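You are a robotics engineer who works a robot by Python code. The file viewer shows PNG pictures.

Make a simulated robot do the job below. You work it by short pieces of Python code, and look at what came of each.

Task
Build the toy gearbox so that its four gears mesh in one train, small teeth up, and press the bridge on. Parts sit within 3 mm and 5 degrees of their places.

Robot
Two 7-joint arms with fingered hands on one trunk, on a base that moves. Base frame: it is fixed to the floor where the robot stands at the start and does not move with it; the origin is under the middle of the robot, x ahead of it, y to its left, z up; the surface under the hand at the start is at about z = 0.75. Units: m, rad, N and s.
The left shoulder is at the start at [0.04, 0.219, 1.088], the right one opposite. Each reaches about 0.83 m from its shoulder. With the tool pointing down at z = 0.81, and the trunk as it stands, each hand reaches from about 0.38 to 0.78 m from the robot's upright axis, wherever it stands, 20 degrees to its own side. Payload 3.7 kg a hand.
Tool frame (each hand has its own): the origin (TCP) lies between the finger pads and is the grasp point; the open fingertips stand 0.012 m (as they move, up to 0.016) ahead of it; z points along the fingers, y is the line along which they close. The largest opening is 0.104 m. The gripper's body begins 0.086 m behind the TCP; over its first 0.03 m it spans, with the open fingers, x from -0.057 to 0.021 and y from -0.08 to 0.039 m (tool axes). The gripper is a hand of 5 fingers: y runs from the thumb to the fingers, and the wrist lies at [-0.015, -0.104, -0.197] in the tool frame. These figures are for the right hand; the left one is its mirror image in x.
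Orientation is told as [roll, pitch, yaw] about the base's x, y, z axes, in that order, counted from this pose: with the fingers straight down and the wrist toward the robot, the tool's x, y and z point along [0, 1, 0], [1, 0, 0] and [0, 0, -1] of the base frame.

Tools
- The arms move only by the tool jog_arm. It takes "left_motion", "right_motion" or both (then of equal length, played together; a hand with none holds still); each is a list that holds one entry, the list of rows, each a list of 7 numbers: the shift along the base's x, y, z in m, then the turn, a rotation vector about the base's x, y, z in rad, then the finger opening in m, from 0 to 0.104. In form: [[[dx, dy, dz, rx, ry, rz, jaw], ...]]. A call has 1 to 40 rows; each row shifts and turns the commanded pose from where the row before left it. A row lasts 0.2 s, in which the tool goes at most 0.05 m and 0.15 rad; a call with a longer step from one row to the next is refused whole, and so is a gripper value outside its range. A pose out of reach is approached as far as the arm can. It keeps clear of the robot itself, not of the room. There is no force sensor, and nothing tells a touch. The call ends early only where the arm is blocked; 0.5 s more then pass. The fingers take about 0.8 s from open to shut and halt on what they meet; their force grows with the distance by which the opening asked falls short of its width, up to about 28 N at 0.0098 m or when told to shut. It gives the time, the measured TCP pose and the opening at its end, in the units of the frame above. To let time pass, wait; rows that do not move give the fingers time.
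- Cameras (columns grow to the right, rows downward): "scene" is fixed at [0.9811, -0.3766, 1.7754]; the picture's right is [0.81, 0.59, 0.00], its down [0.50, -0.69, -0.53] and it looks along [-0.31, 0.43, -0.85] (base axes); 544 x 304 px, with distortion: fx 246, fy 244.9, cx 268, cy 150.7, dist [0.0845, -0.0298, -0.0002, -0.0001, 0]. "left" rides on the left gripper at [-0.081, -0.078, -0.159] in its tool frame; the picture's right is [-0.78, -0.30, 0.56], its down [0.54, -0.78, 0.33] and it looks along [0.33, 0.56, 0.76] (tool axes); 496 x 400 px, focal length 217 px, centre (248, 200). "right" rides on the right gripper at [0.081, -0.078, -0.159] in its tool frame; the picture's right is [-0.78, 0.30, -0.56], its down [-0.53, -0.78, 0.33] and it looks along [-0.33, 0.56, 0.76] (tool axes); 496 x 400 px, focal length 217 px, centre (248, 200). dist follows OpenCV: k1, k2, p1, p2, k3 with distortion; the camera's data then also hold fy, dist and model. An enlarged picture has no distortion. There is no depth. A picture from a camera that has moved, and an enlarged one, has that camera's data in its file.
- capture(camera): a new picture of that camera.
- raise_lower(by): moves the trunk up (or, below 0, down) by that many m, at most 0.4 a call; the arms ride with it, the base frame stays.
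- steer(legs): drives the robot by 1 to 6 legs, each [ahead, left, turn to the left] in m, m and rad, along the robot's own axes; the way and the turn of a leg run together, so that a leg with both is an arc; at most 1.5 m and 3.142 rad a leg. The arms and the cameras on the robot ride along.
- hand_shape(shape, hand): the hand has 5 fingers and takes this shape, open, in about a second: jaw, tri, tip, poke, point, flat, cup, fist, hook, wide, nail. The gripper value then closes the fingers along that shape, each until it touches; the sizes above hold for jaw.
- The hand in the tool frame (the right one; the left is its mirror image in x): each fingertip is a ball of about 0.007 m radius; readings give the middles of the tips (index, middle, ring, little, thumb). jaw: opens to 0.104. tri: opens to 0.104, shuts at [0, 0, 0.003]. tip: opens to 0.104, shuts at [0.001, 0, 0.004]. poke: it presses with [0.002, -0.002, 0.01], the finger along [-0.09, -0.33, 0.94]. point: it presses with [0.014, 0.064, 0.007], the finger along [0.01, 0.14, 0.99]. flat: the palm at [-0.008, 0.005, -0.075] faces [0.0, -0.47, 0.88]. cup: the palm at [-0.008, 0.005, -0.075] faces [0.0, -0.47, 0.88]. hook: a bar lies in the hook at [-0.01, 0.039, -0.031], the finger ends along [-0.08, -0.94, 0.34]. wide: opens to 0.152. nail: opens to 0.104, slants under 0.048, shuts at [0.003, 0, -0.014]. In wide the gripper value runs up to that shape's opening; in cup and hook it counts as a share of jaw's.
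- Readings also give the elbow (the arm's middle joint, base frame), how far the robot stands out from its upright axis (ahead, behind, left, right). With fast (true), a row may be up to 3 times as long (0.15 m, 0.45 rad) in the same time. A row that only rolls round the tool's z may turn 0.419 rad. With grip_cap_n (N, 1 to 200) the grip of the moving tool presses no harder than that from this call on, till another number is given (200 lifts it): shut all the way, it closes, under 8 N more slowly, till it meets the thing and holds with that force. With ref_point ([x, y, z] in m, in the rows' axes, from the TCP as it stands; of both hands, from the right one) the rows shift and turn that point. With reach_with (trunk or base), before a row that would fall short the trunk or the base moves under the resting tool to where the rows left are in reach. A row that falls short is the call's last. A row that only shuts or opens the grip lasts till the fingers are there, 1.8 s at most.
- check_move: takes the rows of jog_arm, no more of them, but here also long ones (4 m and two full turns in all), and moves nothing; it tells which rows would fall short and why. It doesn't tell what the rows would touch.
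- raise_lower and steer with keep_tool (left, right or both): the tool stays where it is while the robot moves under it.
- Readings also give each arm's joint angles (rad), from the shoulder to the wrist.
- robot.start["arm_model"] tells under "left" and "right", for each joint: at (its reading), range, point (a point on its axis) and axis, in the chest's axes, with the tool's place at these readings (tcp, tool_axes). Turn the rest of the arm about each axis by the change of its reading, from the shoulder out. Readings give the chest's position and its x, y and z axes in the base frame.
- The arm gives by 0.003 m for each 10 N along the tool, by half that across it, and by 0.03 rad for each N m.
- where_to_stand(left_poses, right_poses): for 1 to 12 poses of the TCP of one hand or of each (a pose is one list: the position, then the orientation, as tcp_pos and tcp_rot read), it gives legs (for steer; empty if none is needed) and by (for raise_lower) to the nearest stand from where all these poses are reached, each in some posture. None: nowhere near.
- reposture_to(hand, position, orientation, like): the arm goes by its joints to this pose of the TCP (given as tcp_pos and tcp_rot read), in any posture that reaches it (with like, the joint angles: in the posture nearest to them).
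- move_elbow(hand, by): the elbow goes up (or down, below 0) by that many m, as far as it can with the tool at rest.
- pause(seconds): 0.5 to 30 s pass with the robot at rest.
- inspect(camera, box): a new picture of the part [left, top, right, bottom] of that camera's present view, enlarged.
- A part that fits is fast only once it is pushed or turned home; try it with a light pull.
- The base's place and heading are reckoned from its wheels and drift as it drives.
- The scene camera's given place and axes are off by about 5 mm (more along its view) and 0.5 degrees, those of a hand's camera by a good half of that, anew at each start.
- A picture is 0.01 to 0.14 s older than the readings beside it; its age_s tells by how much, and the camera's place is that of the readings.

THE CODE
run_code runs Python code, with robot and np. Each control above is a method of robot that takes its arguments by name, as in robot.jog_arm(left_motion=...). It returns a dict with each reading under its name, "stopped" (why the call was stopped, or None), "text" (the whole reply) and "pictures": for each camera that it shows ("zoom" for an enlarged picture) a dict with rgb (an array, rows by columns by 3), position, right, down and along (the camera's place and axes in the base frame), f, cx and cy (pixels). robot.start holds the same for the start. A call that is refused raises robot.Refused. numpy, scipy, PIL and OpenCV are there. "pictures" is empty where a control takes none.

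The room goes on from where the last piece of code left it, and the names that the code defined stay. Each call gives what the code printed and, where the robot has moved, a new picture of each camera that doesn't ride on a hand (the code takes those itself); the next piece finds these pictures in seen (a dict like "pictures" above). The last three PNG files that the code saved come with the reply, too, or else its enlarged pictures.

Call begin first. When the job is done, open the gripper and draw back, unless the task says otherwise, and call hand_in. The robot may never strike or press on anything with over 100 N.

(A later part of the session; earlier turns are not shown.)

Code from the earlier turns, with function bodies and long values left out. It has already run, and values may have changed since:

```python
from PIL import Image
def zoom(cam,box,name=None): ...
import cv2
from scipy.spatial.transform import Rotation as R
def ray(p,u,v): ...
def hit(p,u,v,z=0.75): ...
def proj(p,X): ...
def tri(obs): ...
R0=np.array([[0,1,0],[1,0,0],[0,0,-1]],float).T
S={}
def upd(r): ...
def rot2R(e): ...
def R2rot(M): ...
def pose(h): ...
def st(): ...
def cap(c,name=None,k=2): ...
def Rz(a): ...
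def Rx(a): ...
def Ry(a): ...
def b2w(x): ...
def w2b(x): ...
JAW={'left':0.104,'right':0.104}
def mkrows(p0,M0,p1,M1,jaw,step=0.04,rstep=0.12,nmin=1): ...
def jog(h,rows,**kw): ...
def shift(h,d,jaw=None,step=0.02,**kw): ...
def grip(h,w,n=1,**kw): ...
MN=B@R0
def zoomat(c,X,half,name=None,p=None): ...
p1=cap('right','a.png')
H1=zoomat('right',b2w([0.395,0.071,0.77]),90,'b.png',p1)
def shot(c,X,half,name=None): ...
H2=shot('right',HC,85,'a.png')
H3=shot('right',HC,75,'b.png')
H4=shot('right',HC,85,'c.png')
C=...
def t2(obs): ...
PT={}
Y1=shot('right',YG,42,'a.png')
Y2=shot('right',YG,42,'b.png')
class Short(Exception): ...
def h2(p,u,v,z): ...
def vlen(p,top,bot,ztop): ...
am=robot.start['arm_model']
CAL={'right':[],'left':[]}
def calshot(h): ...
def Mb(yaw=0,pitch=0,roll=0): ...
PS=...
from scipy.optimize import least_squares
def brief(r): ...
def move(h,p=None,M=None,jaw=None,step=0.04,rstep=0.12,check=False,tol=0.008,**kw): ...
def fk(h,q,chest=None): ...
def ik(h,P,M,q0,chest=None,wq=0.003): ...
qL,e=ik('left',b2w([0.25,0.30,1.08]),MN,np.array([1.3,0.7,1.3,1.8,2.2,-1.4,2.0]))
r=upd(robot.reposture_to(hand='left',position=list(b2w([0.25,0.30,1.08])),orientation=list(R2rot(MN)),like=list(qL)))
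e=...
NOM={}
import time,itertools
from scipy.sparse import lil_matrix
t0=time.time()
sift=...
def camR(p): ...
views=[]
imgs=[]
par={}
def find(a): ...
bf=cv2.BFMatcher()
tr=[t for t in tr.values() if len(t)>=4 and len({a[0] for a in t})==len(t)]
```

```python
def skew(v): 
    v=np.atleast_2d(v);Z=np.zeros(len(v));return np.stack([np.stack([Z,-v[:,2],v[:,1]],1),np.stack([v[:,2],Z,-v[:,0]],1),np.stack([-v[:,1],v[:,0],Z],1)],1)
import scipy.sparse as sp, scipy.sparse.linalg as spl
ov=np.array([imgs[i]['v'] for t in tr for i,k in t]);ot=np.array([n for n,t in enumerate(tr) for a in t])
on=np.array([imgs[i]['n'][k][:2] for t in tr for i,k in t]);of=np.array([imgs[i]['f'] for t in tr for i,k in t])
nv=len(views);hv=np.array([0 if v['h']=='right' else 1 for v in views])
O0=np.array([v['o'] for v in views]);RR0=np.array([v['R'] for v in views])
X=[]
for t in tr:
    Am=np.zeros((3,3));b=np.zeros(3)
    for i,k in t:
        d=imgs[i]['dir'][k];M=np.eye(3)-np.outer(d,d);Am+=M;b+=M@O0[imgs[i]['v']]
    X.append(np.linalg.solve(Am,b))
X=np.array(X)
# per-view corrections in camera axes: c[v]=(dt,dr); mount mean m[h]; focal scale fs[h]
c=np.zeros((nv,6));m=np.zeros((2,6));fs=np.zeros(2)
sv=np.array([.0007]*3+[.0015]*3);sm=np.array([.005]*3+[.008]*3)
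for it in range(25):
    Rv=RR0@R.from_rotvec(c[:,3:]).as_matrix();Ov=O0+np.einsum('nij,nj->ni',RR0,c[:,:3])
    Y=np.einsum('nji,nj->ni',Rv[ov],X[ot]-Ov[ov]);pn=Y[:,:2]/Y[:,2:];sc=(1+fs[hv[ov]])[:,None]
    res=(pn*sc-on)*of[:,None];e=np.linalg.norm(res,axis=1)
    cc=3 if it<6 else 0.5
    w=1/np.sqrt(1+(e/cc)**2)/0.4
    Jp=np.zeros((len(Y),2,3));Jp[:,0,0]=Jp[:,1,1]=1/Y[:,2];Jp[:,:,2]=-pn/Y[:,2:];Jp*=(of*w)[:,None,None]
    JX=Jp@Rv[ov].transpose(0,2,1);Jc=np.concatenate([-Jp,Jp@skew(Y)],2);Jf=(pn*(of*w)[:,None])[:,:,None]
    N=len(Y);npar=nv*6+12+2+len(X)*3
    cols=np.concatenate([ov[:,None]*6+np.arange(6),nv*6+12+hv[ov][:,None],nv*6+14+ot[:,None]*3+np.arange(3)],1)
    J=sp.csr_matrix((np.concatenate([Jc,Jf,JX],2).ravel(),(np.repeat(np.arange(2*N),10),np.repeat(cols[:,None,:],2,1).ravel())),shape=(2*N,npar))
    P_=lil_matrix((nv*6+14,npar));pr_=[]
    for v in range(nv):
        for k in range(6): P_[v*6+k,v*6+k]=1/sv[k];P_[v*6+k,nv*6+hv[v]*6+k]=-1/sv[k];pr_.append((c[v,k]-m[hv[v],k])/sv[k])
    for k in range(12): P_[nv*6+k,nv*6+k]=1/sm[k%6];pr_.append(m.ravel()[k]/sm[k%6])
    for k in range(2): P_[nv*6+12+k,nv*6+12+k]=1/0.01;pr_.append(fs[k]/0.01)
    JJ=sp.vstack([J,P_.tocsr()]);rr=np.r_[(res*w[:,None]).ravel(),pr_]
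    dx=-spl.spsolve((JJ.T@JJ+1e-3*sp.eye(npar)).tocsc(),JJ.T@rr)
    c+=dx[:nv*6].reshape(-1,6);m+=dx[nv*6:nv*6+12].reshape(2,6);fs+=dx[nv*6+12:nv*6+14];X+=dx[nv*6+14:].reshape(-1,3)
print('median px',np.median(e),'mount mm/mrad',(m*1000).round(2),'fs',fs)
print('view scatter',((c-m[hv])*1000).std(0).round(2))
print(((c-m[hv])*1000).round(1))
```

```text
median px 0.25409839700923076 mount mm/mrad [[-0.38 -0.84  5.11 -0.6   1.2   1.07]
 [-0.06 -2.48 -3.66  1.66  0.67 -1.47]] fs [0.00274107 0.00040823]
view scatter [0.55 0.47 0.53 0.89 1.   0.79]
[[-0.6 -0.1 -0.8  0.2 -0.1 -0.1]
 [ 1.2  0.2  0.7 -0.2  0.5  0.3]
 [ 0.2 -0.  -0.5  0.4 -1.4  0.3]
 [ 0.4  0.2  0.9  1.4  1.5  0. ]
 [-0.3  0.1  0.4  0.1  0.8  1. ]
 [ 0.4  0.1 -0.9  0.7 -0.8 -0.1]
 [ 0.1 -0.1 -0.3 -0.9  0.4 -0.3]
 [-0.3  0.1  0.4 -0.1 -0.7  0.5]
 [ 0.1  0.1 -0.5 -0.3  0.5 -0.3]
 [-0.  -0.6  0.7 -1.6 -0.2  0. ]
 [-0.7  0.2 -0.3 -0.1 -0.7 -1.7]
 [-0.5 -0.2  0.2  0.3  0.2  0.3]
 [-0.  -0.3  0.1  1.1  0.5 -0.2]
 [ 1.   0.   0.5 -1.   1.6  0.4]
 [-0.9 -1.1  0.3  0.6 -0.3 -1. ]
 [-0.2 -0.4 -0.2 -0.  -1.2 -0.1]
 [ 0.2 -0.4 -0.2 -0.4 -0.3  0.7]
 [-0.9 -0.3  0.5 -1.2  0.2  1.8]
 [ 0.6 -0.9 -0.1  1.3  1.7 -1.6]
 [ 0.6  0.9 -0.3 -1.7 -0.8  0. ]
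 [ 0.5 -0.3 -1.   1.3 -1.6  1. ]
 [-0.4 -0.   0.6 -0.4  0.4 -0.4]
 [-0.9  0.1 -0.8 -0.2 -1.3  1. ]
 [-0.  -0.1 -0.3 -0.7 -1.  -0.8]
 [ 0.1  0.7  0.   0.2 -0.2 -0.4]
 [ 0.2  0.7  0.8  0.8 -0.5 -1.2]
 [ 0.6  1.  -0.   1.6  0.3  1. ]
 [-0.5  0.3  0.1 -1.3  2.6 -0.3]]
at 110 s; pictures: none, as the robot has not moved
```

```python
MOUNT={'right':m[0].copy(),'left':m[1].copy()};FS={'right':fs[0],'left':fs[1]}
def setpose(p,o,Rm):
    q=dict(p);q['position']=np.array(o);q['right'],q['down'],q['along']=Rm.T;return q
def fix(p,h):
    if p.get('fixed'):return p
    Rn=camR(p);q=setpose(p,p['position']+Rn@MOUNT[h][:3],Rn@R.from_rotvec(MOUNT[h][3:]).as_matrix());q['f']=p['f']*(1+FS[h]);q['fixed']=True;q['cam']=h
    return q
good=np.array([np.median(e[ot==n])<0.5 for n in range(len(X))]);print(good.sum())
sel=good[ot]&(e<0.8)
MAPD=np.array([imgs[i]['d'][k] for t in tr for i,k in t])[sel];MAPI=ot[sel];MAPX=X.copy()
Rv=RR0@R.from_rotvec(c[:,3:]).as_matrix();Ov=O0+np.einsum('nij,nj->ni',RR0,c[:,:3])
REF=[]
for vi,(h,(p,q)) in enumerate([(h,x) for h in('right','left') for x in CAL[h]]):
    z=setpose(q,Ov[vi],Rv[vi]);z['f']=q['f']*(1+FS[h]);z['cam']=h;z['fixed']=True;REF.append(z)
def feats(im):
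    g=cv2.cvtColor(im['rgb'],cv2.COLOR_RGB2GRAY);k,d=sift.detectAndCompute(g,None)
    return np.array([x.pt for x in k])+0.5,np.sqrt(d/d.sum(1,keepdims=True)).astype(np.float32)
def reloc(pics,gate=0.012,verbose=True,prior=1.0):
    # pics: fixed pictures that share one camera pose; returns them in the map frame
    o=pics[0]['position'];Rn=camR(pics[0]);Xs=[];ns=[];ff=[]
    for im in pics:
        uv,d=feats(im)
        for ms in bf.knnMatch(d,MAPD,k=12):
            a=ms[0];sec=[x for x in ms if np.linalg.norm(MAPX[MAPI[x.trainIdx]]-MAPX[MAPI[a.trainIdx]])>0.003]
            if a.distance>0.42 or(sec and a.distance>0.8*sec[0].distance):continue
            Xw=MAPX[MAPI[a.trainIdx]];Y=Rn.T@(Xw-o);n=(uv[a.queryIdx]-[im['cx'],im['cy']])/im['f']
            if Y[2]>0.05 and np.linalg.norm(Y[:2]-n*Y[2])<gate: Xs.append(Xw);ns.append(n);ff.append(min(im['f'],600))
    Xs=np.array(Xs);ns=np.array(ns);ff=np.array(ff)
    def rs(x):
        Y=(Xs-o-x[:3])@(Rn@R.from_rotvec(x[3:]).as_matrix());return (Y[:,:2]/Y[:,2:]-ns)*ff[:,None]
    x=np.zeros(6)
    for sc in(5,1.5,0.5):
        x=least_squares(lambda x:np.r_[rs(x).ravel(),prior*0.3*x/np.array([.005]*3+[.01]*3)],x,loss='cauchy',f_scale=sc,x_scale=0.001).x
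    er=np.linalg.norm(rs(x),axis=1)
    if verbose:print('reloc n',len(er),'inl',(er<0.8).sum(),'med',np.median(er).round(2),'d mm',(w2b(x[:3])*1000).round(1),'mrad',(x[3:]*1000).round(1))
    return [setpose(im,o+x[:3],Rn@R.from_rotvec(x[3:]).as_matrix()) for im in pics]
HH={}
for n,Hh in dict(H1=H1,H2=H2,H3=H3,H4=H4).items():
    f_=Hh.get('full',p1)
    HH[id(Hh)]=reloc([fix(Hh,'right'),fix(f_,'right')])[0]
for k,o in C.items():
    Xk,ee=t2([(HH[id(p)],u,v) for p,u,v in o]);PT[k]=Xk;print(k,(w2b(Xk)*1000).round(1),ee)
def patch(p,Xc,half=0.006,n=120):
    # view re-projected about point Xc, world-up as picture-up
    d=Xc-p['position'];d/=np.linalg.norm(d);r_=np.cross(d,[0,0,1]);r_/=np.linalg.norm(r_);dn=np.cross(d,r_)
    hx,hy=(half,half) if np.isscalar(half) else half
    nx=n;ny=int(round(n*hy/hx))
    gx,gy=np.meshgrid((np.arange(nx)+.5)/nx*2*hx-hx,(np.arange(ny)+.5)/ny*2*hy-hy)
    uv=proj(p,Xc+gx.reshape(-1,1)*r_+gy.reshape(-1,1)*dn).reshape(ny,nx,2)-0.5
    return cv2.remap(p['rgb'],uv[...,0].astype(np.float32),uv[...,1].astype(np.float32),cv2.INTER_CUBIC)
rows=[]
for k in['PL','A1','A2','A3','A4','PR']:
    row=[]
    for vi in[0,2,3,4,6,9,11,14,19,25]:
        im=patch(REF[vi],PT[k],0.006,100);im=(255*(im/255.)**0.6).astype(np.uint8);im[49:51,44:56]=(255,0,0);im[44:56,49:51]=(255,0,0);row.append(im)
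    rows.append(np.hstack(row))
Image.fromarray(np.vstack(rows)).save('a.png')
```

```text
616
reloc n 59 inl 45 med 0.36 d mm [ 0.1 -0.6  0.8] mrad [-2.9 -0.6 -0.2]
reloc n 77 inl 56 med 0.35 d mm [1.7 0.5 1.5] mrad [-3.1 -0.4 -1.4]
reloc n 105 inl 81 med 0.29 d mm [ 0.5 -0.4  1.2] mrad [-1.3 -0.5 -0.3]
reloc n 129 inl 93 med 0.4 d mm [1.4 0.9 1.1] mrad [-2.3 -0.8 -1.5]
PL [402.1 126.9 808.2] [0.0002, 0.0001, 0.0001]
A1 [402.2  99.  805.5] [0.0001, 0.0, 0.0]
A2 [402.1  74.7 805.6] [0.0003, 0.0001, 0.0, 0.0002]
A3 [401.7  47.5 805.6] [0.0, 0.0002, 0.0002]
A4 [401.5  17.3 805.4] [0.0002, 0.0002, 0.0]
PR [400.9 -16.4 808.8] [0.0002, 0.0001, 0.0001]
SL [402.9 159.2 757.3] [0.0002, 0.0001, 0.0003, 0.0001]
SR [400.4 -48.1 758.5] [0.0001, 0.0001]
c1 [402.4  99.1 763.9] [0.0001, 0.0001, 0.0001]
c2 [402.1  74.7 770.5] [0.0001, 0.0004, 0.0003]
c3 [401.9  47.4 777.2] [0.0002, 0.0002, 0.0]
c4 [401.7  17.1 783.1] [0.0001, 0.0003, 0.0004]
pl [402.3 127.  802. ] [0.0002, 0.0002, 0.0003]
pr [400.9 -16.8 802.5] [0.0002, 0.0002, 0.0001]
plateFL [377.5 136.4 761.7] [0.0003, 0.0004, 0.0005, 0.0005]
plateFR [375.1 -25.  764.8] [0.0001, 0.0001]
at 110 s; pictures: a.png
```

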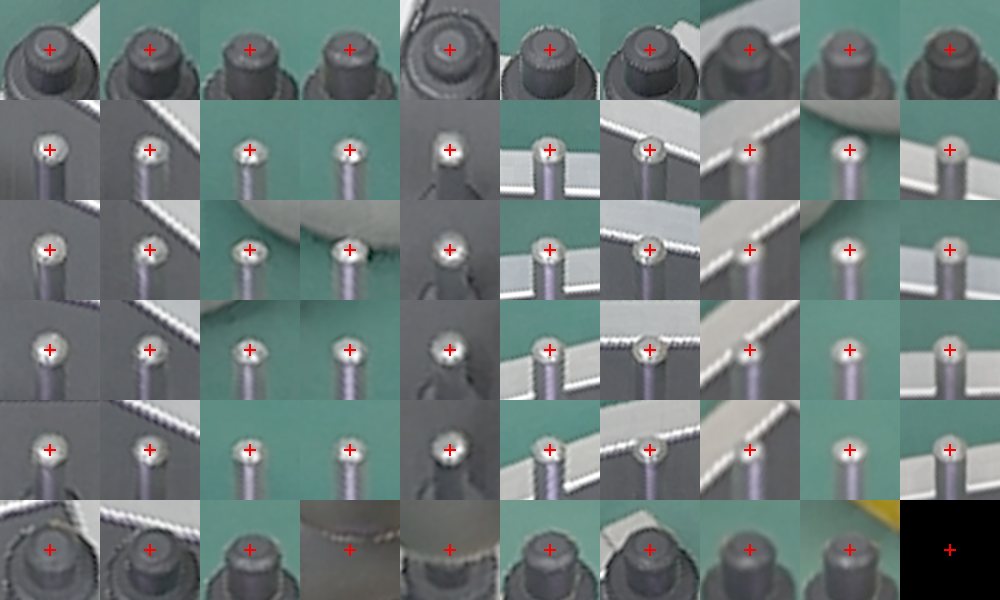

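```python
def ortho(p,Cn,half,n=500,axes=None):
    # top view on the plane through Cn: picture-up = +u, picture-right = -w
    ex,ey=(b2w([0,-1,0]),b2w([-1,0,0])) if axes is None else axes
    hx,hy=(half,half) if np.isscalar(half) else half
    ny=int(round(n*hy/hx))
    gx,gy=np.meshgrid((np.arange(n)+.5)/n*2*hx-hx,(np.arange(ny)+.5)/ny*2*hy-hy)
    uv=proj(p,Cn+gx.reshape(-1,1)*ex+gy.reshape(-1,1)*ey).reshape(ny,n,2)-0.5
    return cv2.remap(p['rgb'],uv[...,0].astype(np.float32),uv[...,1].astype(np.float32),cv2.INTER_CUBIC)
y1,y2=fix(Y1,'right'),fix(Y2,'right')
Xy,ee=t2([(y1,580,383),(y2,576,387)]);print(w2b(Xy),ee)
Xy=h2(y2,576,387,Xy[2])
a=ortho(y2,Xy,0.010,500);b=ortho(y2,Xy-[0,0,0.011],0.0167,500)
for im,rs_,sc in((a,(2.2,5.625,7.5,9),25),(b,(11.625,13.5,15),15)):
    for r_ in rs_: cv2.circle(im,(250*16-8,250*16-8),int(r_*sc*16),(255,0,0),1,cv2.LINE_AA,4)
Image.fromarray(np.hstack([a,b])).save('a.png')
```

```text
[ 0.35459862 -0.20577272  0.76473902] [0.0001, 0.0001]
at 110 s; pictures: a.png
```

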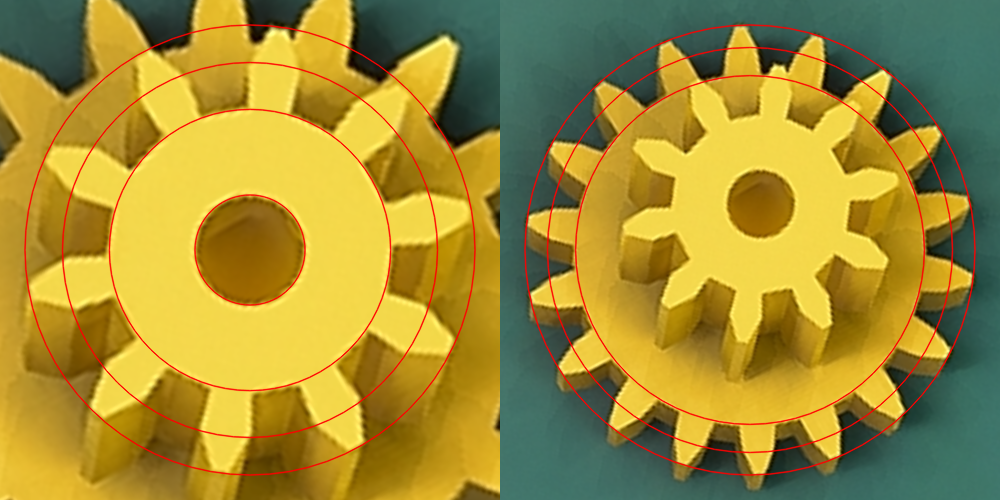

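```python
from scipy.ndimage import map_coordinates
def outline(N):
    rp=0.75*N;rr=rp-1.875;rt=rp+1.42
    prof=[(np.sqrt(rr**2-.9**2),-.9),(rp,-.96),(rt,-.27),(rt,.27),(rp,.96),(np.sqrt(rr**2-.9**2),.9)]
    poly=np.vstack([np.array(prof)@Rz(2*np.pi*k/N)[:2,:2].T for k in range(N)])
    P=[];Nn=[]
    for i in range(len(poly)):
        a,b=poly[i],poly[(i+1)%len(poly)];L=np.linalg.norm(b-a);t=(b-a)/L
        for s_ in((.5,) if L<1 else(.3,.7)): P.append(a+(b-a)*s_);Nn.append([t[1],-t[0]])
    return np.array(P)/1000,np.array(Nn),poly/1000
OUT={N:outline(N) for N in(10,18,22,26,30)}
GH=0.016;WH=0.005
def gmodel(N,g):
    # g: dict c (centre of the bottom face), R (tilt), tw, tp
    out=[]
    for n,th,z,kind in((N,g['tw'],WH,0),(10,g['tp'],GH,1)):
        P,Nn,_=OUT[n];Q=Rz(th)[:2,:2]
        out.append(np.c_[P@Q.T,np.full(len(P),z),Nn@Q.T,np.zeros(len(P)),np.full(len(P),kind)])
    a=np.arange(24)*2*np.pi/24
    out.append(np.c_[.00218*np.cos(a),.00218*np.sin(a),np.full(24,GH),-np.cos(a),-np.sin(a),0*a,np.full(24,2)])
    o=np.vstack(out);return o[:,:3]@g['R'].T+g['c'],o[:,3:6]@g['R'].T,o[:,6]
def samp(im,uv): return np.stack([map_coordinates(im[...,k],[uv[...,1]-.5,uv[...,0]-.5],order=1,mode='nearest') for k in range(3)],-1)
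def colmask(rgb,col):
    r_,g_,b_=[rgb[...,k].astype(float) for k in range(3)]
    if col=='yellow':return (r_>1.7*b_)&(r_>1.03*g_)&(r_>60)
    if col=='red':return (r_>1.6*g_)&(r_>1.5*b_)&(r_>50)
    if col=='blue':return (b_>1.5*r_)&(b_>1.2*g_)&(b_>50)
    if col=='white':return (r_>105)&(g_>105)&(b_>95)&(r_>0.85*g_)&(b_>0.75*g_)
def gvis(p,N,g,P,kind):
    o=g['R'].T@(p['position']-g['c']);L=(P-g['c'])@g['R'];d=o-L;d=d/d[:,2:]
    v=np.ones(len(P),bool)
    for z in np.linspace(0.001,GH-WH,6): v&=(kind>0)|(np.linalg.norm((L+d*z)[:,:2],axis=1)>0.0092)
    return v
def gscore(pics,N,g,col,w=0.00035,kinds=(0,1,2)):
    P,Nn,kind=gmodel(N,g);t=0
    for p in pics:
        if 'fl' not in p: p['fl']=cv2.GaussianBlur(p['rgb'].astype(np.float32),(0,0),0.7)
        v=gvis(p,N,g,P,kind)&np.isin(kind,kinds)
        a=samp(p['fl'],proj(p,P[v]-Nn[v]*w));b=samp(p['fl'],proj(p,P[v]+Nn[v]*w))
        t+=(np.clip(a.sum(1)-b.sum(1),-20,100)*colmask(a,col)).sum()
    return t
def gfit(pics,N,g,col,free=(1,1,1,0,0),search=True,verbose=True,rng=0.0015):
    g=dict(g)
    if search:
        for key,n,kinds in(('tp',10,(1,2)),('tw',N,(0,))):
            best=(-1e9,)
            gr=np.arange(-rng,rng+1e-6,0.0005) if key=='tp' else np.arange(-.001,.0011,0.0005)
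            for dx in gr:
                for dy in gr:
                    for th in np.arange(10)*2*np.pi/n/10:
                        gg=dict(g,c=g['c']+g['R']@[dx,dy,0]);gg[key]=th;s_=gscore(pics,N,gg,col,0.0005,kinds)
                        if s_>best[0]:best=(s_,gg)
            if key=='tp':g=best[1]
            else:g['tw']=best[1]['tw']
    def app(g,x): return dict(c=g['c']+x[:3]/1000,R=R.from_rotvec([x[3]/30,x[4]/30,0]).as_matrix()@g['R'],tw=g['tw']+x[5]/30,tp=g['tp']+x[6]/30)
    for it,w in enumerate((.0008,.0007,.0006,.0005,.0004,.0004)):
        P,Nn,kind=gmodel(N,g);data=[]
        for p in pics:
            if 'fl' not in p: p['fl']=cv2.GaussianBlur(p['rgb'].astype(np.float32),(0,0),0.7)
            v=gvis(p,N,g,P,kind);ts=np.linspace(-w,w,33)
            prof=samp(p['fl'],proj(p,(P[:,None]+Nn[:,None]*ts[None,:,None]).reshape(-1,3)).reshape(len(P),33,2))
            gr=-np.gradient(prof.sum(2),axis=1)/(ts[1]-ts[0])/1000;i=gr.argmax(1);mx=gr.max(1)
            E=P+Nn*ts[i][:,None]
            v&=(i>0)&(i<32)&(mx>70)&colmask(samp(p['fl'],proj(p,E-Nn*0.00035)),col)
            T=np.cross(g['R'][:,2],Nn);t2_=proj(p,E+T*1e-4)-proj(p,E);n2=np.c_[t2_[:,1],-t2_[:,0]];n2/=np.linalg.norm(n2,axis=1)[:,None]
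            data.append((p,v,proj(p,E)[v],n2[v]))
        def rs(x):
            Pm,_,_=gmodel(N,app(g,x));return np.concatenate([((proj(p,Pm[v])-E)*n2).sum(1) for p,v,E,n2 in data])
        pw=np.array([0.05 if f else 300 for f in free]+[0.05,0.05])
        s_=least_squares(lambda x:np.r_[rs(x),pw*x],np.zeros(7),loss='soft_l1',f_scale=0.4);er=rs(s_.x);g=app(g,s_.x)
    g['N']=N;g['col']=col
    if verbose: print(col,'n',[[int((d[1]&(kind==k)).sum()) for k in range(3)] for d in data],'med px %.2f'%np.median(abs(er)),'c',(w2b(g['c'])*1000).round(2),'tilt deg',np.degrees(w2b(g['R'][:,2])[:2]).round(2),'tw %.1f tp %.1f'%(np.degrees(g['tw']),np.degrees(g['tp'])))
    return g
def gdraw(p,gs,k=2,pts=(),lines=()):
    im=cv2.resize(p['rgb'],None,fx=k,fy=k,interpolation=cv2.INTER_CUBIC)
    def pl(P,c_,closed=True): cv2.polylines(im,[np.round((proj(p,P)*k-.5)*16).astype(np.int32)],closed,c_,1,cv2.LINE_AA,4)
    for g in gs:
        for n,th,z in((g['N'],g['tw'],WH),(10,g['tp'],GH)):
            poly=OUT[n][2]@Rz(th)[:2,:2].T;pl(np.c_[poly,np.full(len(poly),z)]@g['R'].T+g['c'],(255,0,255))
        a=np.arange(24)*2*np.pi/24;pl(np.c_[.0022*np.cos(a),.0022*np.sin(a),np.full(24,GH)]@g['R'].T+g['c'],(255,0,255))
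    for Xp in pts:
        u,v=proj(p,Xp)*k-.5;cv2.drawMarker(im,(int(round(u)),int(round(v))),(255,0,0),cv2.MARKER_CROSS,9,1)
    for L in lines: pl(np.array(L),(0,255,255),False)
    return im
def save(im,n='a.png'): Image.fromarray(im).save(n)
t0=time.time()
g0=dict(c=Xy-[0,0,GH],R=np.eye(3),tw=0,tp=0)
gy=gfit([y2],18,g0,'yellow');gy1=gfit([y1],18,gy,'yellow',search=True);gfit([y2],18,gy,'yellow',free=(1,1,1,1,1),search=False);gfit([y1],18,gy1,'yellow',free=(1,1,1,1,1),search=False);print(time.time()-t0)
save(np.hstack([gdraw(y2,[gy])[200:650,300:780],gdraw(y1,[gy1])[200:650,300:780]]))
```

```text
yellow n [[183, 109, 24]] med px 0.28 c [ 353.86 -205.64  751.14] tilt deg [-0.  0.] tw 7.0 tp 17.0
yellow n [[140, 81, 24]] med px 0.32 c [ 353.59 -204.06  750.39] tilt deg [-0.  0.] tw 7.1 tp 16.9
yellow n [[183, 110, 24]] med px 0.29 c [ 353.87 -205.64  751.14] tilt deg [-0.08  0.01] tw 7.0 tp 17.1
yellow n [[139, 81, 24]] med px 0.32 c [ 353.6  -204.05  750.41] tilt deg [-0.12  0.03] tw 7.2 tp 16.9
0.8718109130859375
at 110 s; pictures: a.png
```

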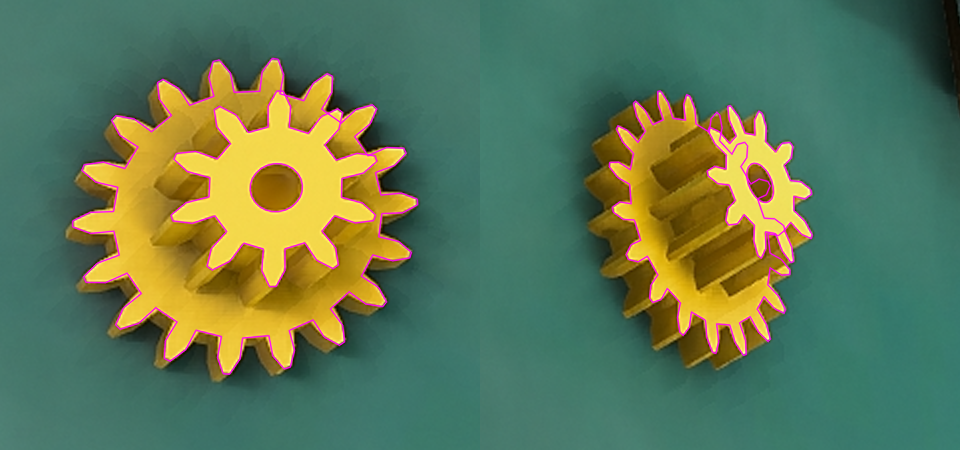

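```python
CT={h:(NOM[h][0]+NOM[h][1]@MOUNT[h][:3],NOM[h][1]@R.from_rotvec(MOUNT[h][3:]).as_matrix()) for h in NOM}
def toolfrom(p):
    o,Q=CT[p['cam']];M=camR(p)@Q.T;return p['position']-M@o,M
def look(h,X,half=42,rel=False,extra=None,gate=0.012):
    f_=fix(cap(h),h);z=fix(zoomat(h,X,half,None,f_),h);z=setpose(z,f_['position'],camR(f_));L=[z,f_]
    for Xe,he in(extra or []): L.append(setpose(fix(zoomat(h,Xe,he,None,f_),h),f_['position'],camR(f_)))
    return reloc(L,gate) if rel else L
def intool(p,g):
    P,M=toolfrom(p);return M.T@(g['c']-P),M.T@g['R'][:,2]
def mm(x): return (np.array(x)*1000).round(2)
grip('right',0.034)
Yc=b2w([0.3537,-0.205,0.751])
move('right',Yc+b2w([-0.0014,0,0.12]),MN)
move('right',Yc+b2w([-0.0014,0,0.045]),MN,step=0.025)
L=look('right',Yc+[0,0,.01])
gy=gfit(L[:1],18,dict(gy,c=Yc),'yellow',rng=0.003);gy=gfit(L[:1],18,gy,'yellow',search=False)
print('in tool',mm(intool(L[0],gy)[0]));st();print(S['right_fingertips'])
save(np.hstack([gdraw(L[0],[gy],1),L[1]['rgb']]))
```

```text
yellow n [[143, 109, 24]] med px 0.30 c [ 352.74 -204.69  750.71] tilt deg [-0.  0.] tw 7.1 tp 17.1
yellow n [[143, 109, 24]] med px 0.30 c [ 352.75 -204.7   750.69] tilt deg [-0.  0.] tw 7.1 tp 17.1
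in tool [-0.38  0.25 45.34]
left [0.1915, 0.3757, 0.9489] [0.001, -0.005, 0.429] 0.0199 tri elbow [-0.1367, 0.4934, 1.0256] q [1.194, 0.712, -0.953, 1.925, 0.841, -1.651, 0.941]
right [0.4072, -0.0381, 0.7957] [-0.001, 0.002, 0.429] 0.0324 tri elbow [0.1678, -0.3471, 1.0251] q [1.084, 1.009, -1.279, 1.714, -2.306, 1.002, -2.307]
base [-0.2171, 0.0045, 0.425] trunk [-0.345, 0.127] t 114.1
[[0.0092, 0.0241, 0.0038], [-0.0093, 0.0233, 0.0041], [-0.0248, -0.0071, -0.0557], [-0.036, -0.0089, -0.0621], [0.0001, -0.0246, 0.0024]]
at 114 s; pictures: scene, a.png
```

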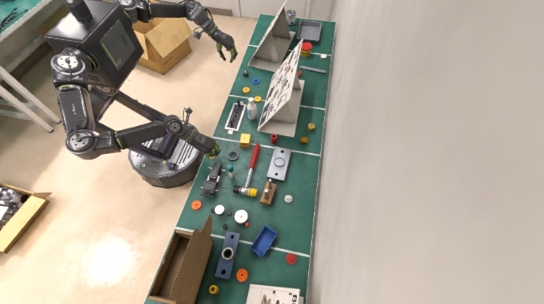

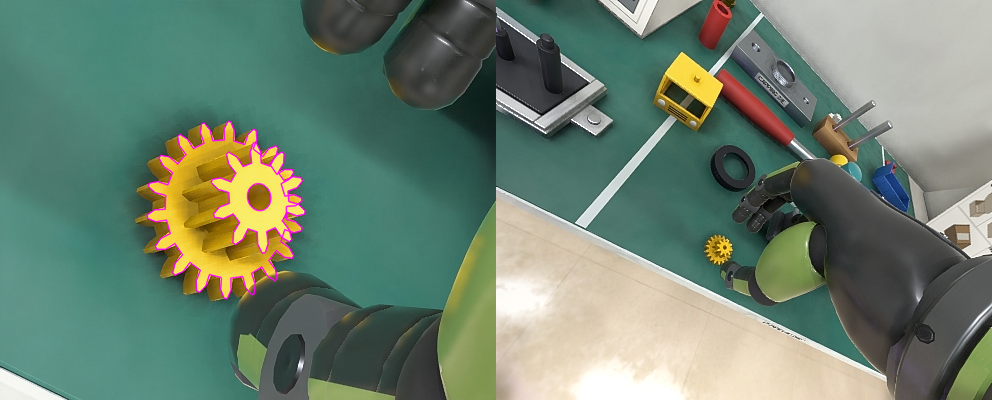

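```python
def tipsov(p,im,k):
    P,M=toolfrom(p)
    for t in np.array(S[p['cam']+'_fingertips'])[[0,1,4]]:
        Xw=P+M@t;d=Xw-p['position'];d/=np.linalg.norm(d);e1=np.cross(d,[0,0,1]);e1/=np.linalg.norm(e1);e2=np.cross(d,e1);a=np.arange(30)*2*np.pi/30
        cv2.polylines(im,[np.round((proj(p,Xw+.007*(np.outer(np.cos(a),e1)+np.outer(np.sin(a),e2)))*k-.5)*16).astype(np.int32)],True,(0,255,255),1,cv2.LINE_AA,4)
    return im
GT=np.array([0,0.0014,0.017])
P,M=toolfrom(L[0]);d=M@(intool(L[0],gy)[0]-GT);print(mm(w2b(d)))
shift('right',d,step=0.01)
L=look('right',Yc+[0,0,.014],48)
gy=gfit(L[:1],18,gy,'yellow',rng=0.002)
print('in tool',mm(intool(L[0],gy)[0]));print(S['right_tcp_pos'],S['right_tcp_rot'])
save(tipsov(L[0],gdraw(L[0],[gy],2),2))
```

```text
[ -1.2   -0.37 -28.34]
yellow n [[146, 110, 24]] med px 0.29 c [ 353.49 -204.45  750.7 ] tilt deg [-0.  0.] tw 7.2 tp 17.2
in tool [ 0.02  0.62 16.94]
[0.4071, -0.0395, 0.7677] [-0.001, 0.002, 0.429]
at 115 s; pictures: scene, a.png
```

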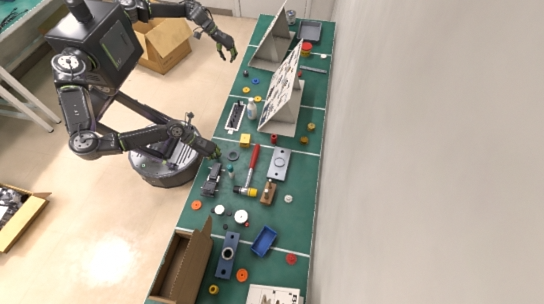

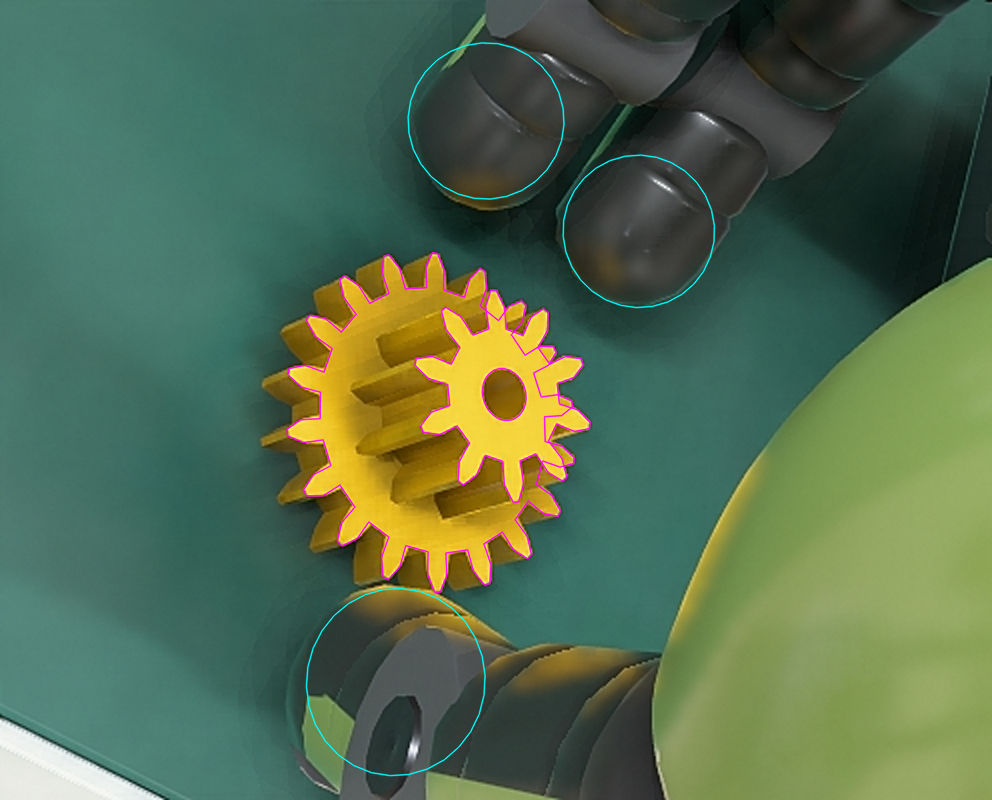

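```python
grip('right',0.0,grip_cap_n=7)
print(S['right_grip_width'],S['right_fingertips'])
def held(h,g,search=True,half=42,rel=False,extra=None,guess=None,gate=0.012,rng=0.002):
    P,M=pose(h);gt=GT if guess is None else guess
    L=look(h,P+M@(gt-[0,0,.008]),half,rel,extra,gate)
    P,M=toolfrom(L[0])
    g=gfit(L[:1],g['N'],dict(g,c=P+M@gt,R=M@R0.T@Rz(-R2rot(M)[2])),g['col'],search=search,verbose=False,rng=rng)
    g=gfit(L[:1],g['N'],g,g['col'],free=(1,1,1,1,1),search=False,verbose=False)
    g=gfit(L[:1],g['N'],g,g['col'],free=(1,1,1,1,1),search=False)
    a,b=intool(L[0],g);print('in tool',mm(a),'axis deg',np.degrees(b[:2]).round(2),'grip',S[h+'_grip_width'])
    return L,g
L,gy=held('right',gy);im1=gdraw(L[0],[gy],1)
shift('right',[0,0,0.015],step=0.008)
L,gy=held('right',gy);save(np.hstack([im1,gdraw(L[0],[gy],1)]))
```

```text
0.0097 [[0.0082, 0.0117, 0.0034], [-0.0088, 0.01, 0.0041], [-0.0248, -0.0076, -0.0569], [-0.036, -0.0089, -0.0621], [0.0002, -0.0149, 0.0025]]
yellow n [[34, 37, 2]] med px 0.75 c [ 353.91 -203.21  750.89] tilt deg [-1.17 -2.44] tw 13.7 tp 30.9
in tool [ 1.31  1.21 17.29] axis deg [-2.56 -1.23] grip 0.0097
yellow n [[70, 90, 24]] med px 0.30 c [ 351.97 -203.25  766.83] tilt deg [0.85 0.32] tw 1.5 tp 11.6
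in tool [ 1.85 -0.47 16.66] axis deg [0.31 0.9 ] grip 0.0098
at 117 s; pictures: scene, a.png
```

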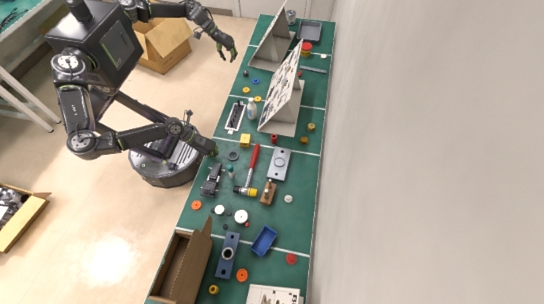

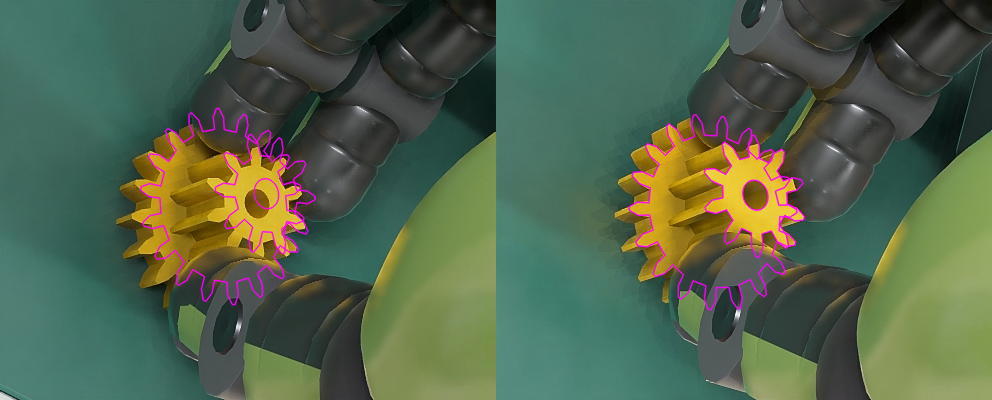

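```python
AX={1:b2w([.4023,.0990,.8058]),2:b2w([.4021,.0747,.8058]),3:b2w([.4018,.04745,.8058]),4:b2w([.4016,.0172,.8058])}
CZ={1:.7639,2:.7704,3:.7769,4:.7834}
ga,gb=intool(L[0],gy)
def upright(gb,yaw=0):
    # tool orientation that makes the gear axis (tool coords gb) point straight up
    M=Mb(yaw);v=M@gb;ax=np.cross(v,[0,0,1]);return R.from_rotvec(ax).as_matrix()@M
Mg=upright(gb)
shift('right',[0,0,0.08],step=0.03)
move('right',b2w([0.36,0.099,0.87]),Mg)
move('right',AX[1]+[0,0,0.03]-Mg@ga,Mg,step=0.02)
move('left',b2w([0.26,0.26,0.90]),Mb(0,-0.6))
move('left',b2w([0.26,0.19,0.81]),Mb(0,-0.85))
st()
L,gy=held('right',gy,half=60,rel=True,guess=ga,extra=[(b2w([0.5,0.1,0.82]),90)])
print('gear-axle',mm(w2b(gy['c']-AX[1])))
LL=look('left',AX[1],50,rel=True,extra=[(b2w([0.55,0.15,0.85]),90)])
save(gdraw(L[0],[gy],2,pts=AX.values()),'a.png');save(gdraw(LL[0],[gy],2,pts=AX.values()),'b.png')
```

```text
left [0.1557, 0.2804, 0.8098] [0.001, -0.853, 0.43] 0.0199 tri elbow [-0.2225, 0.4336, 0.8833] q [0.532, 0.663, -1.412, 2.131, -0.878, -1.408, 1.574]
right [0.3255, 0.2537, 0.8522] [0.007, -0.018, 0.429] 0.0084 tri elbow [0.207, -0.1011, 1.0313] q [1.312, 0.209, -1.375, 1.367, -2.447, 1.361, -1.981]
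base [-0.2171, 0.0045, 0.425] trunk [-0.345, 0.127] t 125.1
reloc n 135 inl 81 med 0.56 d mm [ 0.5 -1.3 -1.3] mrad [ 0.7  0.9 -2.1]
yellow n [[60, 91, 24]] med px 0.22 c [402.51  96.53 834.96] tilt deg [-1.17  0.17] tw 0.3 tp 10.0
in tool [ 1.31 -0.62 16.89] axis deg [ 0.53 -0.11] grip 0.0084
gear-axle [ 0.21 -2.47 29.16]
reloc n 152 inl 106 med 0.59 d mm [ 2. -1. -1.] mrad [ 0.8 -2.6 -0.1]
at 125 s; pictures: scene, a.png, b.png
```

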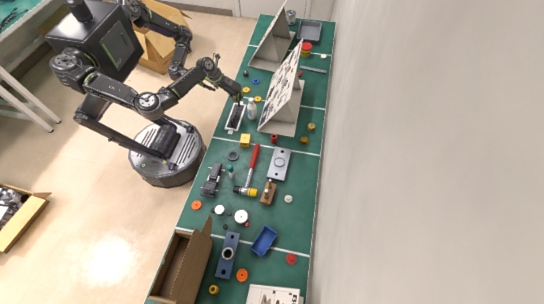

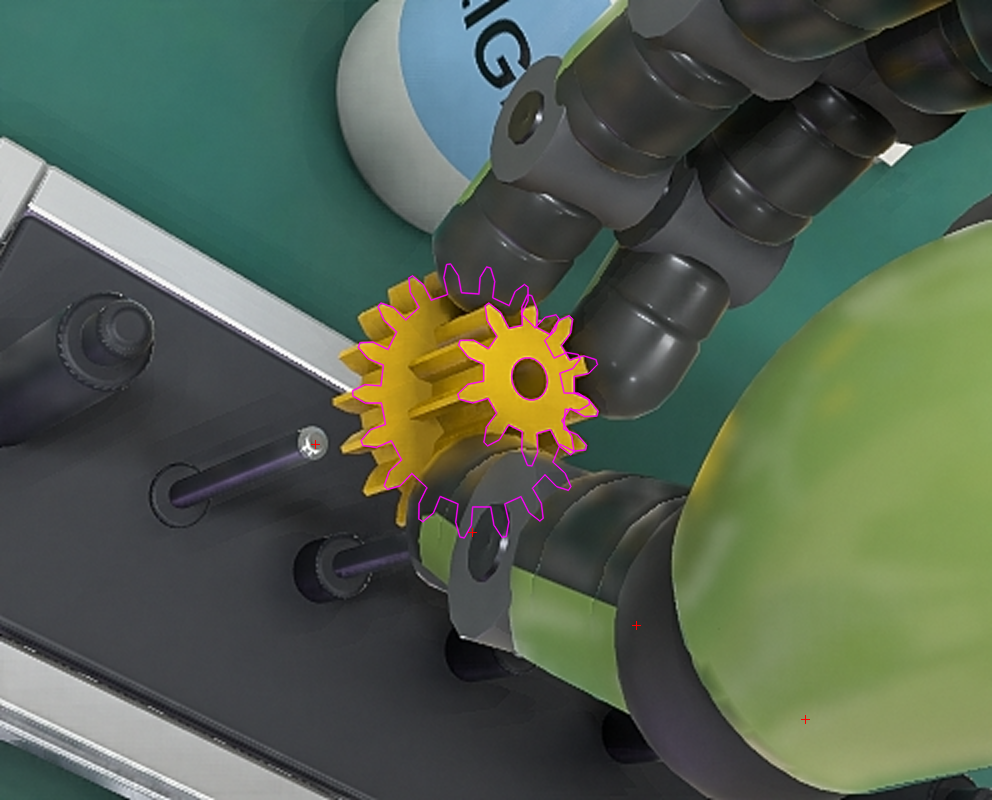

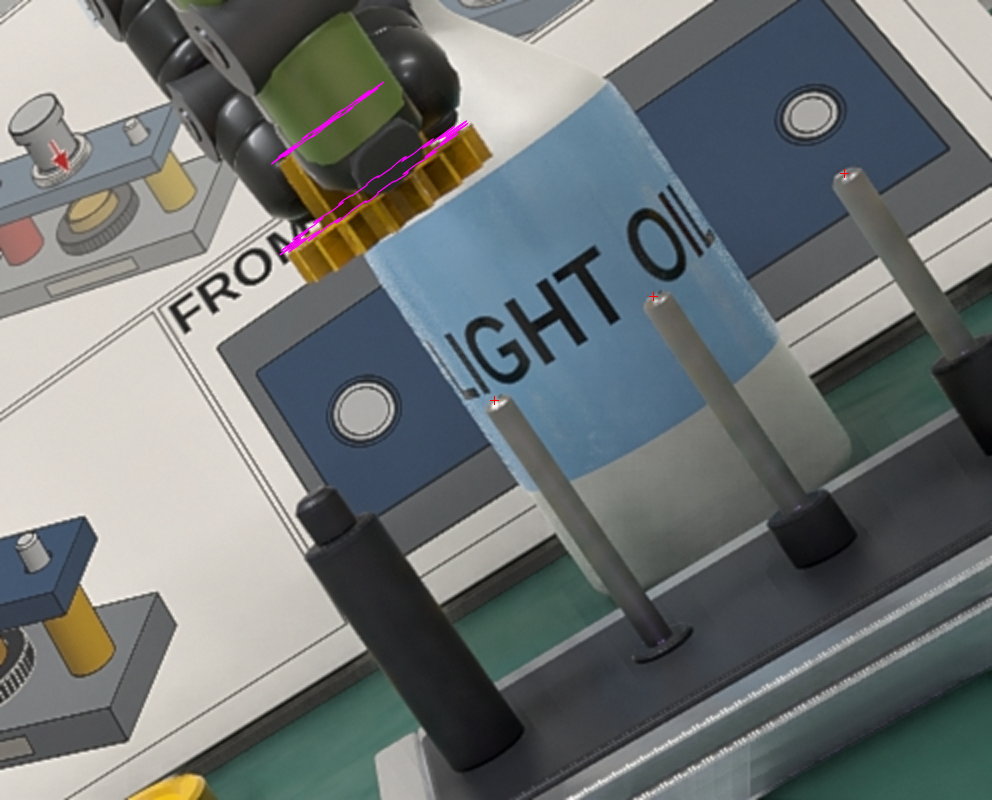

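```python
def corr(h,L,g,target,dyaw=0,tilt=True,step=0.01):
    P,M=toolfrom(L[0]);v=g['R'][:,2]
    dR=Rz(dyaw)@(R.from_rotvec(np.cross(v,[0,0,1])).as_matrix() if tilt else np.eye(3))
    Pn=target+dR@(P-g['c'])
    rows=mkrows(P,M,Pn,dR@M,JAW[h],step,0.1);jog(h,rows)
EX=[(b2w([0.5,0.1,0.82]),90)]
def meas(h,g,k,half=60,search=True):
    global ga
    L,g=held(h,g,half=half,rel=True,guess=ga,extra=EX,search=search);ga=intool(L[0],g)[0]
    print('gear-axle',mm(w2b(g['c']-AX[k])));return L,g
def side(h,k,g=None,zc=0.0,hw=0.03,hh=0.03,n=600,rel=True):
    LL=look(h,AX[k]+[0,0,zc],42,rel=rel,extra=[(b2w([0.55,0.15,0.85]),90)])
    im=patch(LL[0],AX[k]+[0,0,zc],(hw,hh),n);return LL,im
corr('right',L,gy,AX[1]+[0,0,0.004])
L,gy=meas('right',gy,1)
LL,im=side('left',1,hw=0.025,hh=0.02,n=1000)
save(gdraw(L[0],[gy],1,pts=AX.values()),'a.png');save(im,'b.png')
```

```text
reloc n 100 inl 57 med 0.68 d mm [-0.3 -1.6 -0.6] mrad [ 1.  -3.2 -1.5]
yellow n [[62, 90, 24]] med px 0.25 c [402.    98.45 809.54] tilt deg [0.85 0.08] tw -0.1 tp 10.0
in tool [ 1.34 -0.67 16.68] axis deg [0.87 0.72] grip 0.0078
gear-axle [-0.3  -0.55  3.74]
reloc n 115 inl 67 med 0.62 d mm [ 1.  -1.  -0.4] mrad [-1.2 -2.4  1. ]
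at 126 s; pictures: scene, a.png, b.png
```

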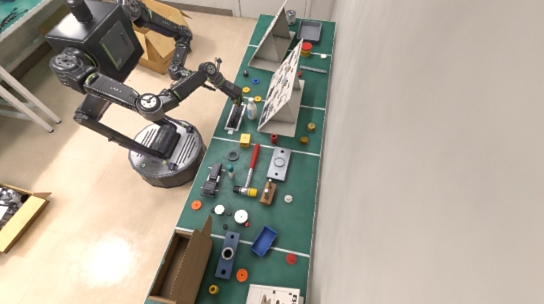

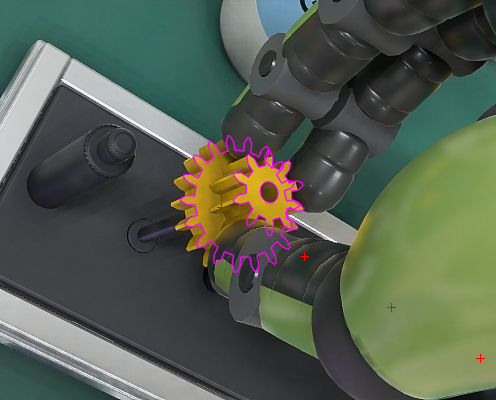

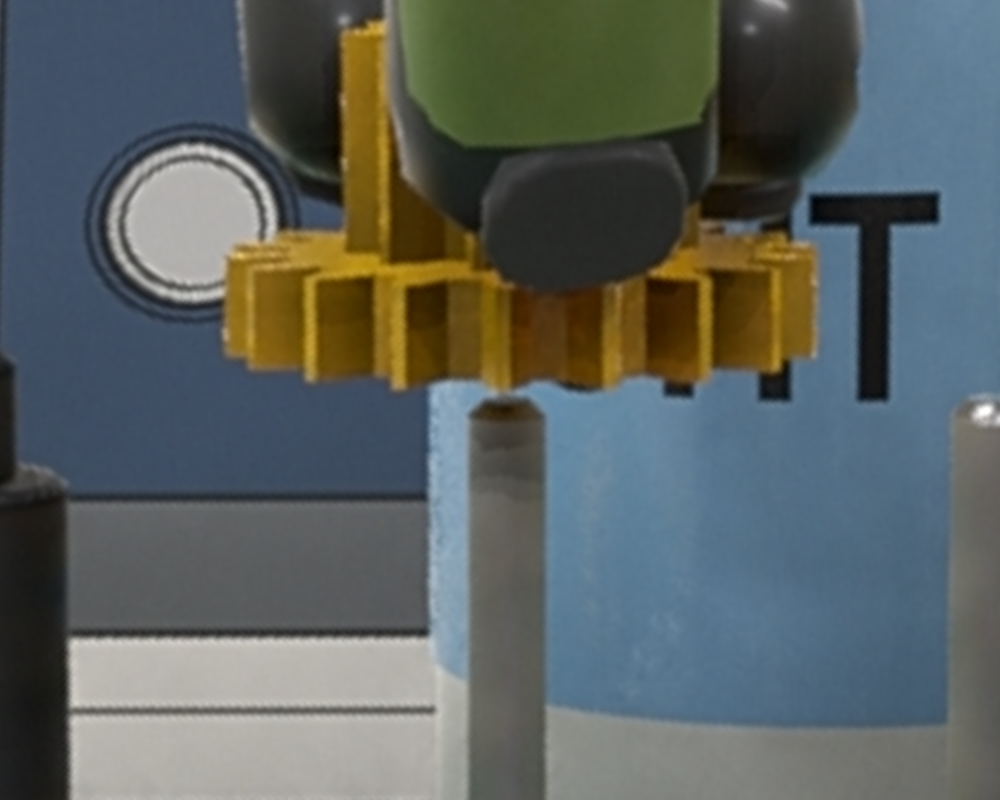

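```python
shift('right',b2w([0.00015,0.0006,-0.001]))
L,gy=meas('right',gy,1)
shift('right',[0,0,-0.007],step=0.002)
L,gy=meas('right',gy,1)
LL,im=side('left',1,hw=0.025,hh=0.02,n=500)
save(np.hstack([gdraw(L[0],[gy],1,pts=AX.values()),im]),'a.png')
```

```text
reloc n 108 inl 61 med 0.7 d mm [-0.3 -1.3 -0.8] mrad [ 0.8 -1.6 -2.3]
yellow n [[61, 91, 24]] med px 0.25 c [402.04  99.02 809.41] tilt deg [0.49 0.43] tw -0.1 tp 10.0
in tool [ 1.31 -0.63 16.64] axis deg [1.12 0.45] grip 0.0078
gear-axle [-0.26  0.02  3.61]
reloc n 102 inl 60 med 0.69 d mm [ 0.5 -1.   0.1] mrad [ 0.4 -1.1 -2.4]
yellow n [[62, 90, 24]] med px 0.25 c [402.06  99.31 801.78] tilt deg [0.41 0.36] tw -0.2 tp 9.8
in tool [ 1.32 -0.54 16.67] axis deg [0.99 0.28] grip 0.0078
gear-axle [-0.24  0.31 -4.02]
reloc n 117 inl 76 med 0.57 d mm [ 1.1 -1.6  0.4] mrad [-3.  -2.6  1.5]
at 128 s; pictures: scene, a.png
```

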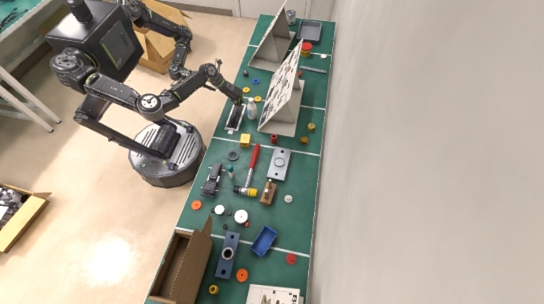

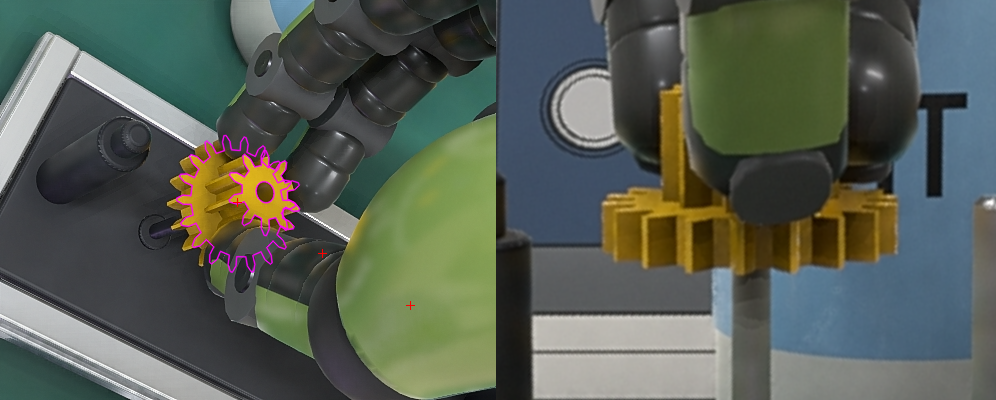

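```python
shift('right',[0,0,-0.015],step=0.003)
L,gy=meas('right',gy,1)
assert ga[2]>0.0158
shift('right',[0,0,-0.014],step=0.003)
L,gy=meas('right',gy,1)
LL,im=side('left',1,zc=-0.015,hw=0.045,hh=0.036,n=500)
save(np.hstack([gdraw(L[0],[gy],1,pts=AX.values()),im]),'a.png')
```

```text
reloc n 84 inl 49 med 0.53 d mm [ 0.4 -1.  -0.8] mrad [ 1.9 -0.9 -1. ]
yellow n [[67, 90, 16]] med px 0.24 c [402.39  98.75 786.83] tilt deg [-0.24 -0.67] tw 2.3 tp 12.1
in tool [ 1.14 -0.57 16.87] axis deg [ 0.03 -0.24] grip 0.0082
gear-axle [  0.09  -0.25 -18.97]
reloc n 90 inl 48 med 0.73 d mm [ 1.8 -0.6  0.4] mrad [ 0.2 -0.4 -1. ]
yellow n [[65, 78, 16]] med px 0.24 c [402.15  98.79 773.21] tilt deg [1.85 0.22] tw -0.1 tp 10.2
in tool [ 1.25 -0.59 16.75] axis deg [0.93 1.72] grip 0.0082
gear-axle [ -0.15  -0.21 -32.59]
reloc n 103 inl 63 med 0.58 d mm [ 0.6 -0.8  1.2] mrad [-3.1 -0.3  2.1]
at 130 s; pictures: scene, a.png
```

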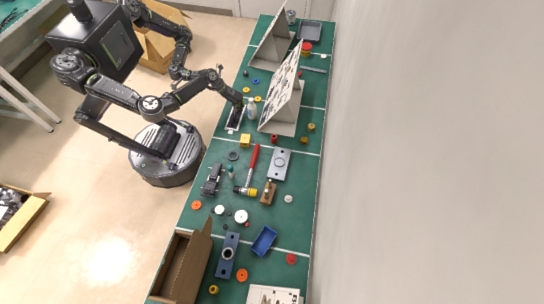

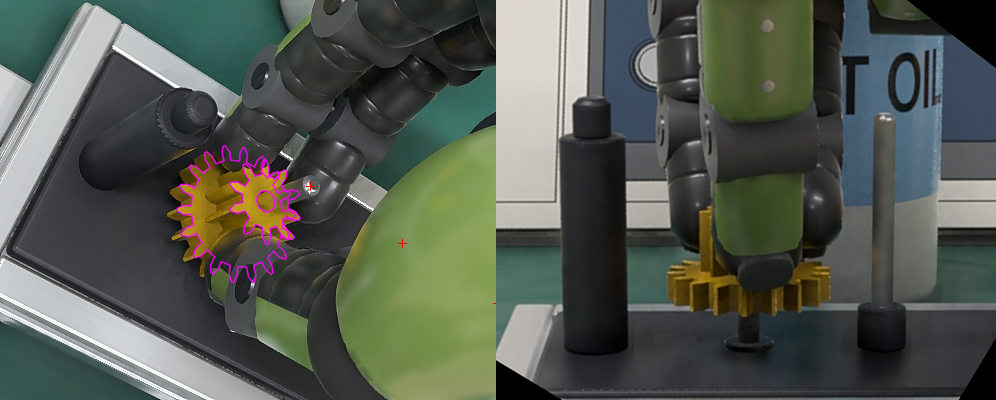

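```python
shift('right',[0,0,-0.0082],step=0.002)
L,gy=meas('right',gy,1)
LL,im1=side('left',1,zc=-0.03,hw=0.025,hh=0.02,n=500)
grip('right',0.026,n=2)
shift('right',[0,0,0.07],step=0.012)
L=look('right',AX[1]-[0,0,0.03],50,rel=True,extra=EX)
G1=gfit(L[:1],18,dict(gy,c=np.r_[AX[1][:2],CZ[1]],R=np.eye(3)),'yellow')
LL,im=side('left',1,zc=-0.03,hw=0.025,hh=0.02,n=500)
save(np.hstack([im1,im]),'a.png');save(gdraw(L[0],[G1],1,pts=AX.values()),'b.png')
```

```text
reloc n 71 inl 36 med 0.74 d mm [ 0.5 -0.5 -0.3] mrad [ 0.3  2.4 -0.7]
yellow n [[67, 83, 17]] med px 0.30 c [402.21  98.78 764.08] tilt deg [0.08 0.15] tw 18.6 tp 8.8
in tool [ 0.78 -0.82 17.14] axis deg [0.8  0.07] grip 0.0075
gear-axle [ -0.09  -0.22 -41.72]
reloc n 100 inl 59 med 0.67 d mm [ 1.8 -1.5 -0.3] mrad [-1.7 -3.4  1.9]
reloc n 118 inl 82 med 0.46 d mm [ 0.2 -0.  -0.4] mrad [-0.1 -0.5 -1.1]
yellow n [[159, 99, 15]] med px 0.30 c [401.81  98.86 764.98] tilt deg [-0.  0.] tw 17.2 tp 7.1
reloc n 139 inl 94 med 0.59 d mm [ 1.6 -1.  -0.5] mrad [-0.9 -2.8  1.4]
at 135 s; pictures: scene, a.png, b.png
```

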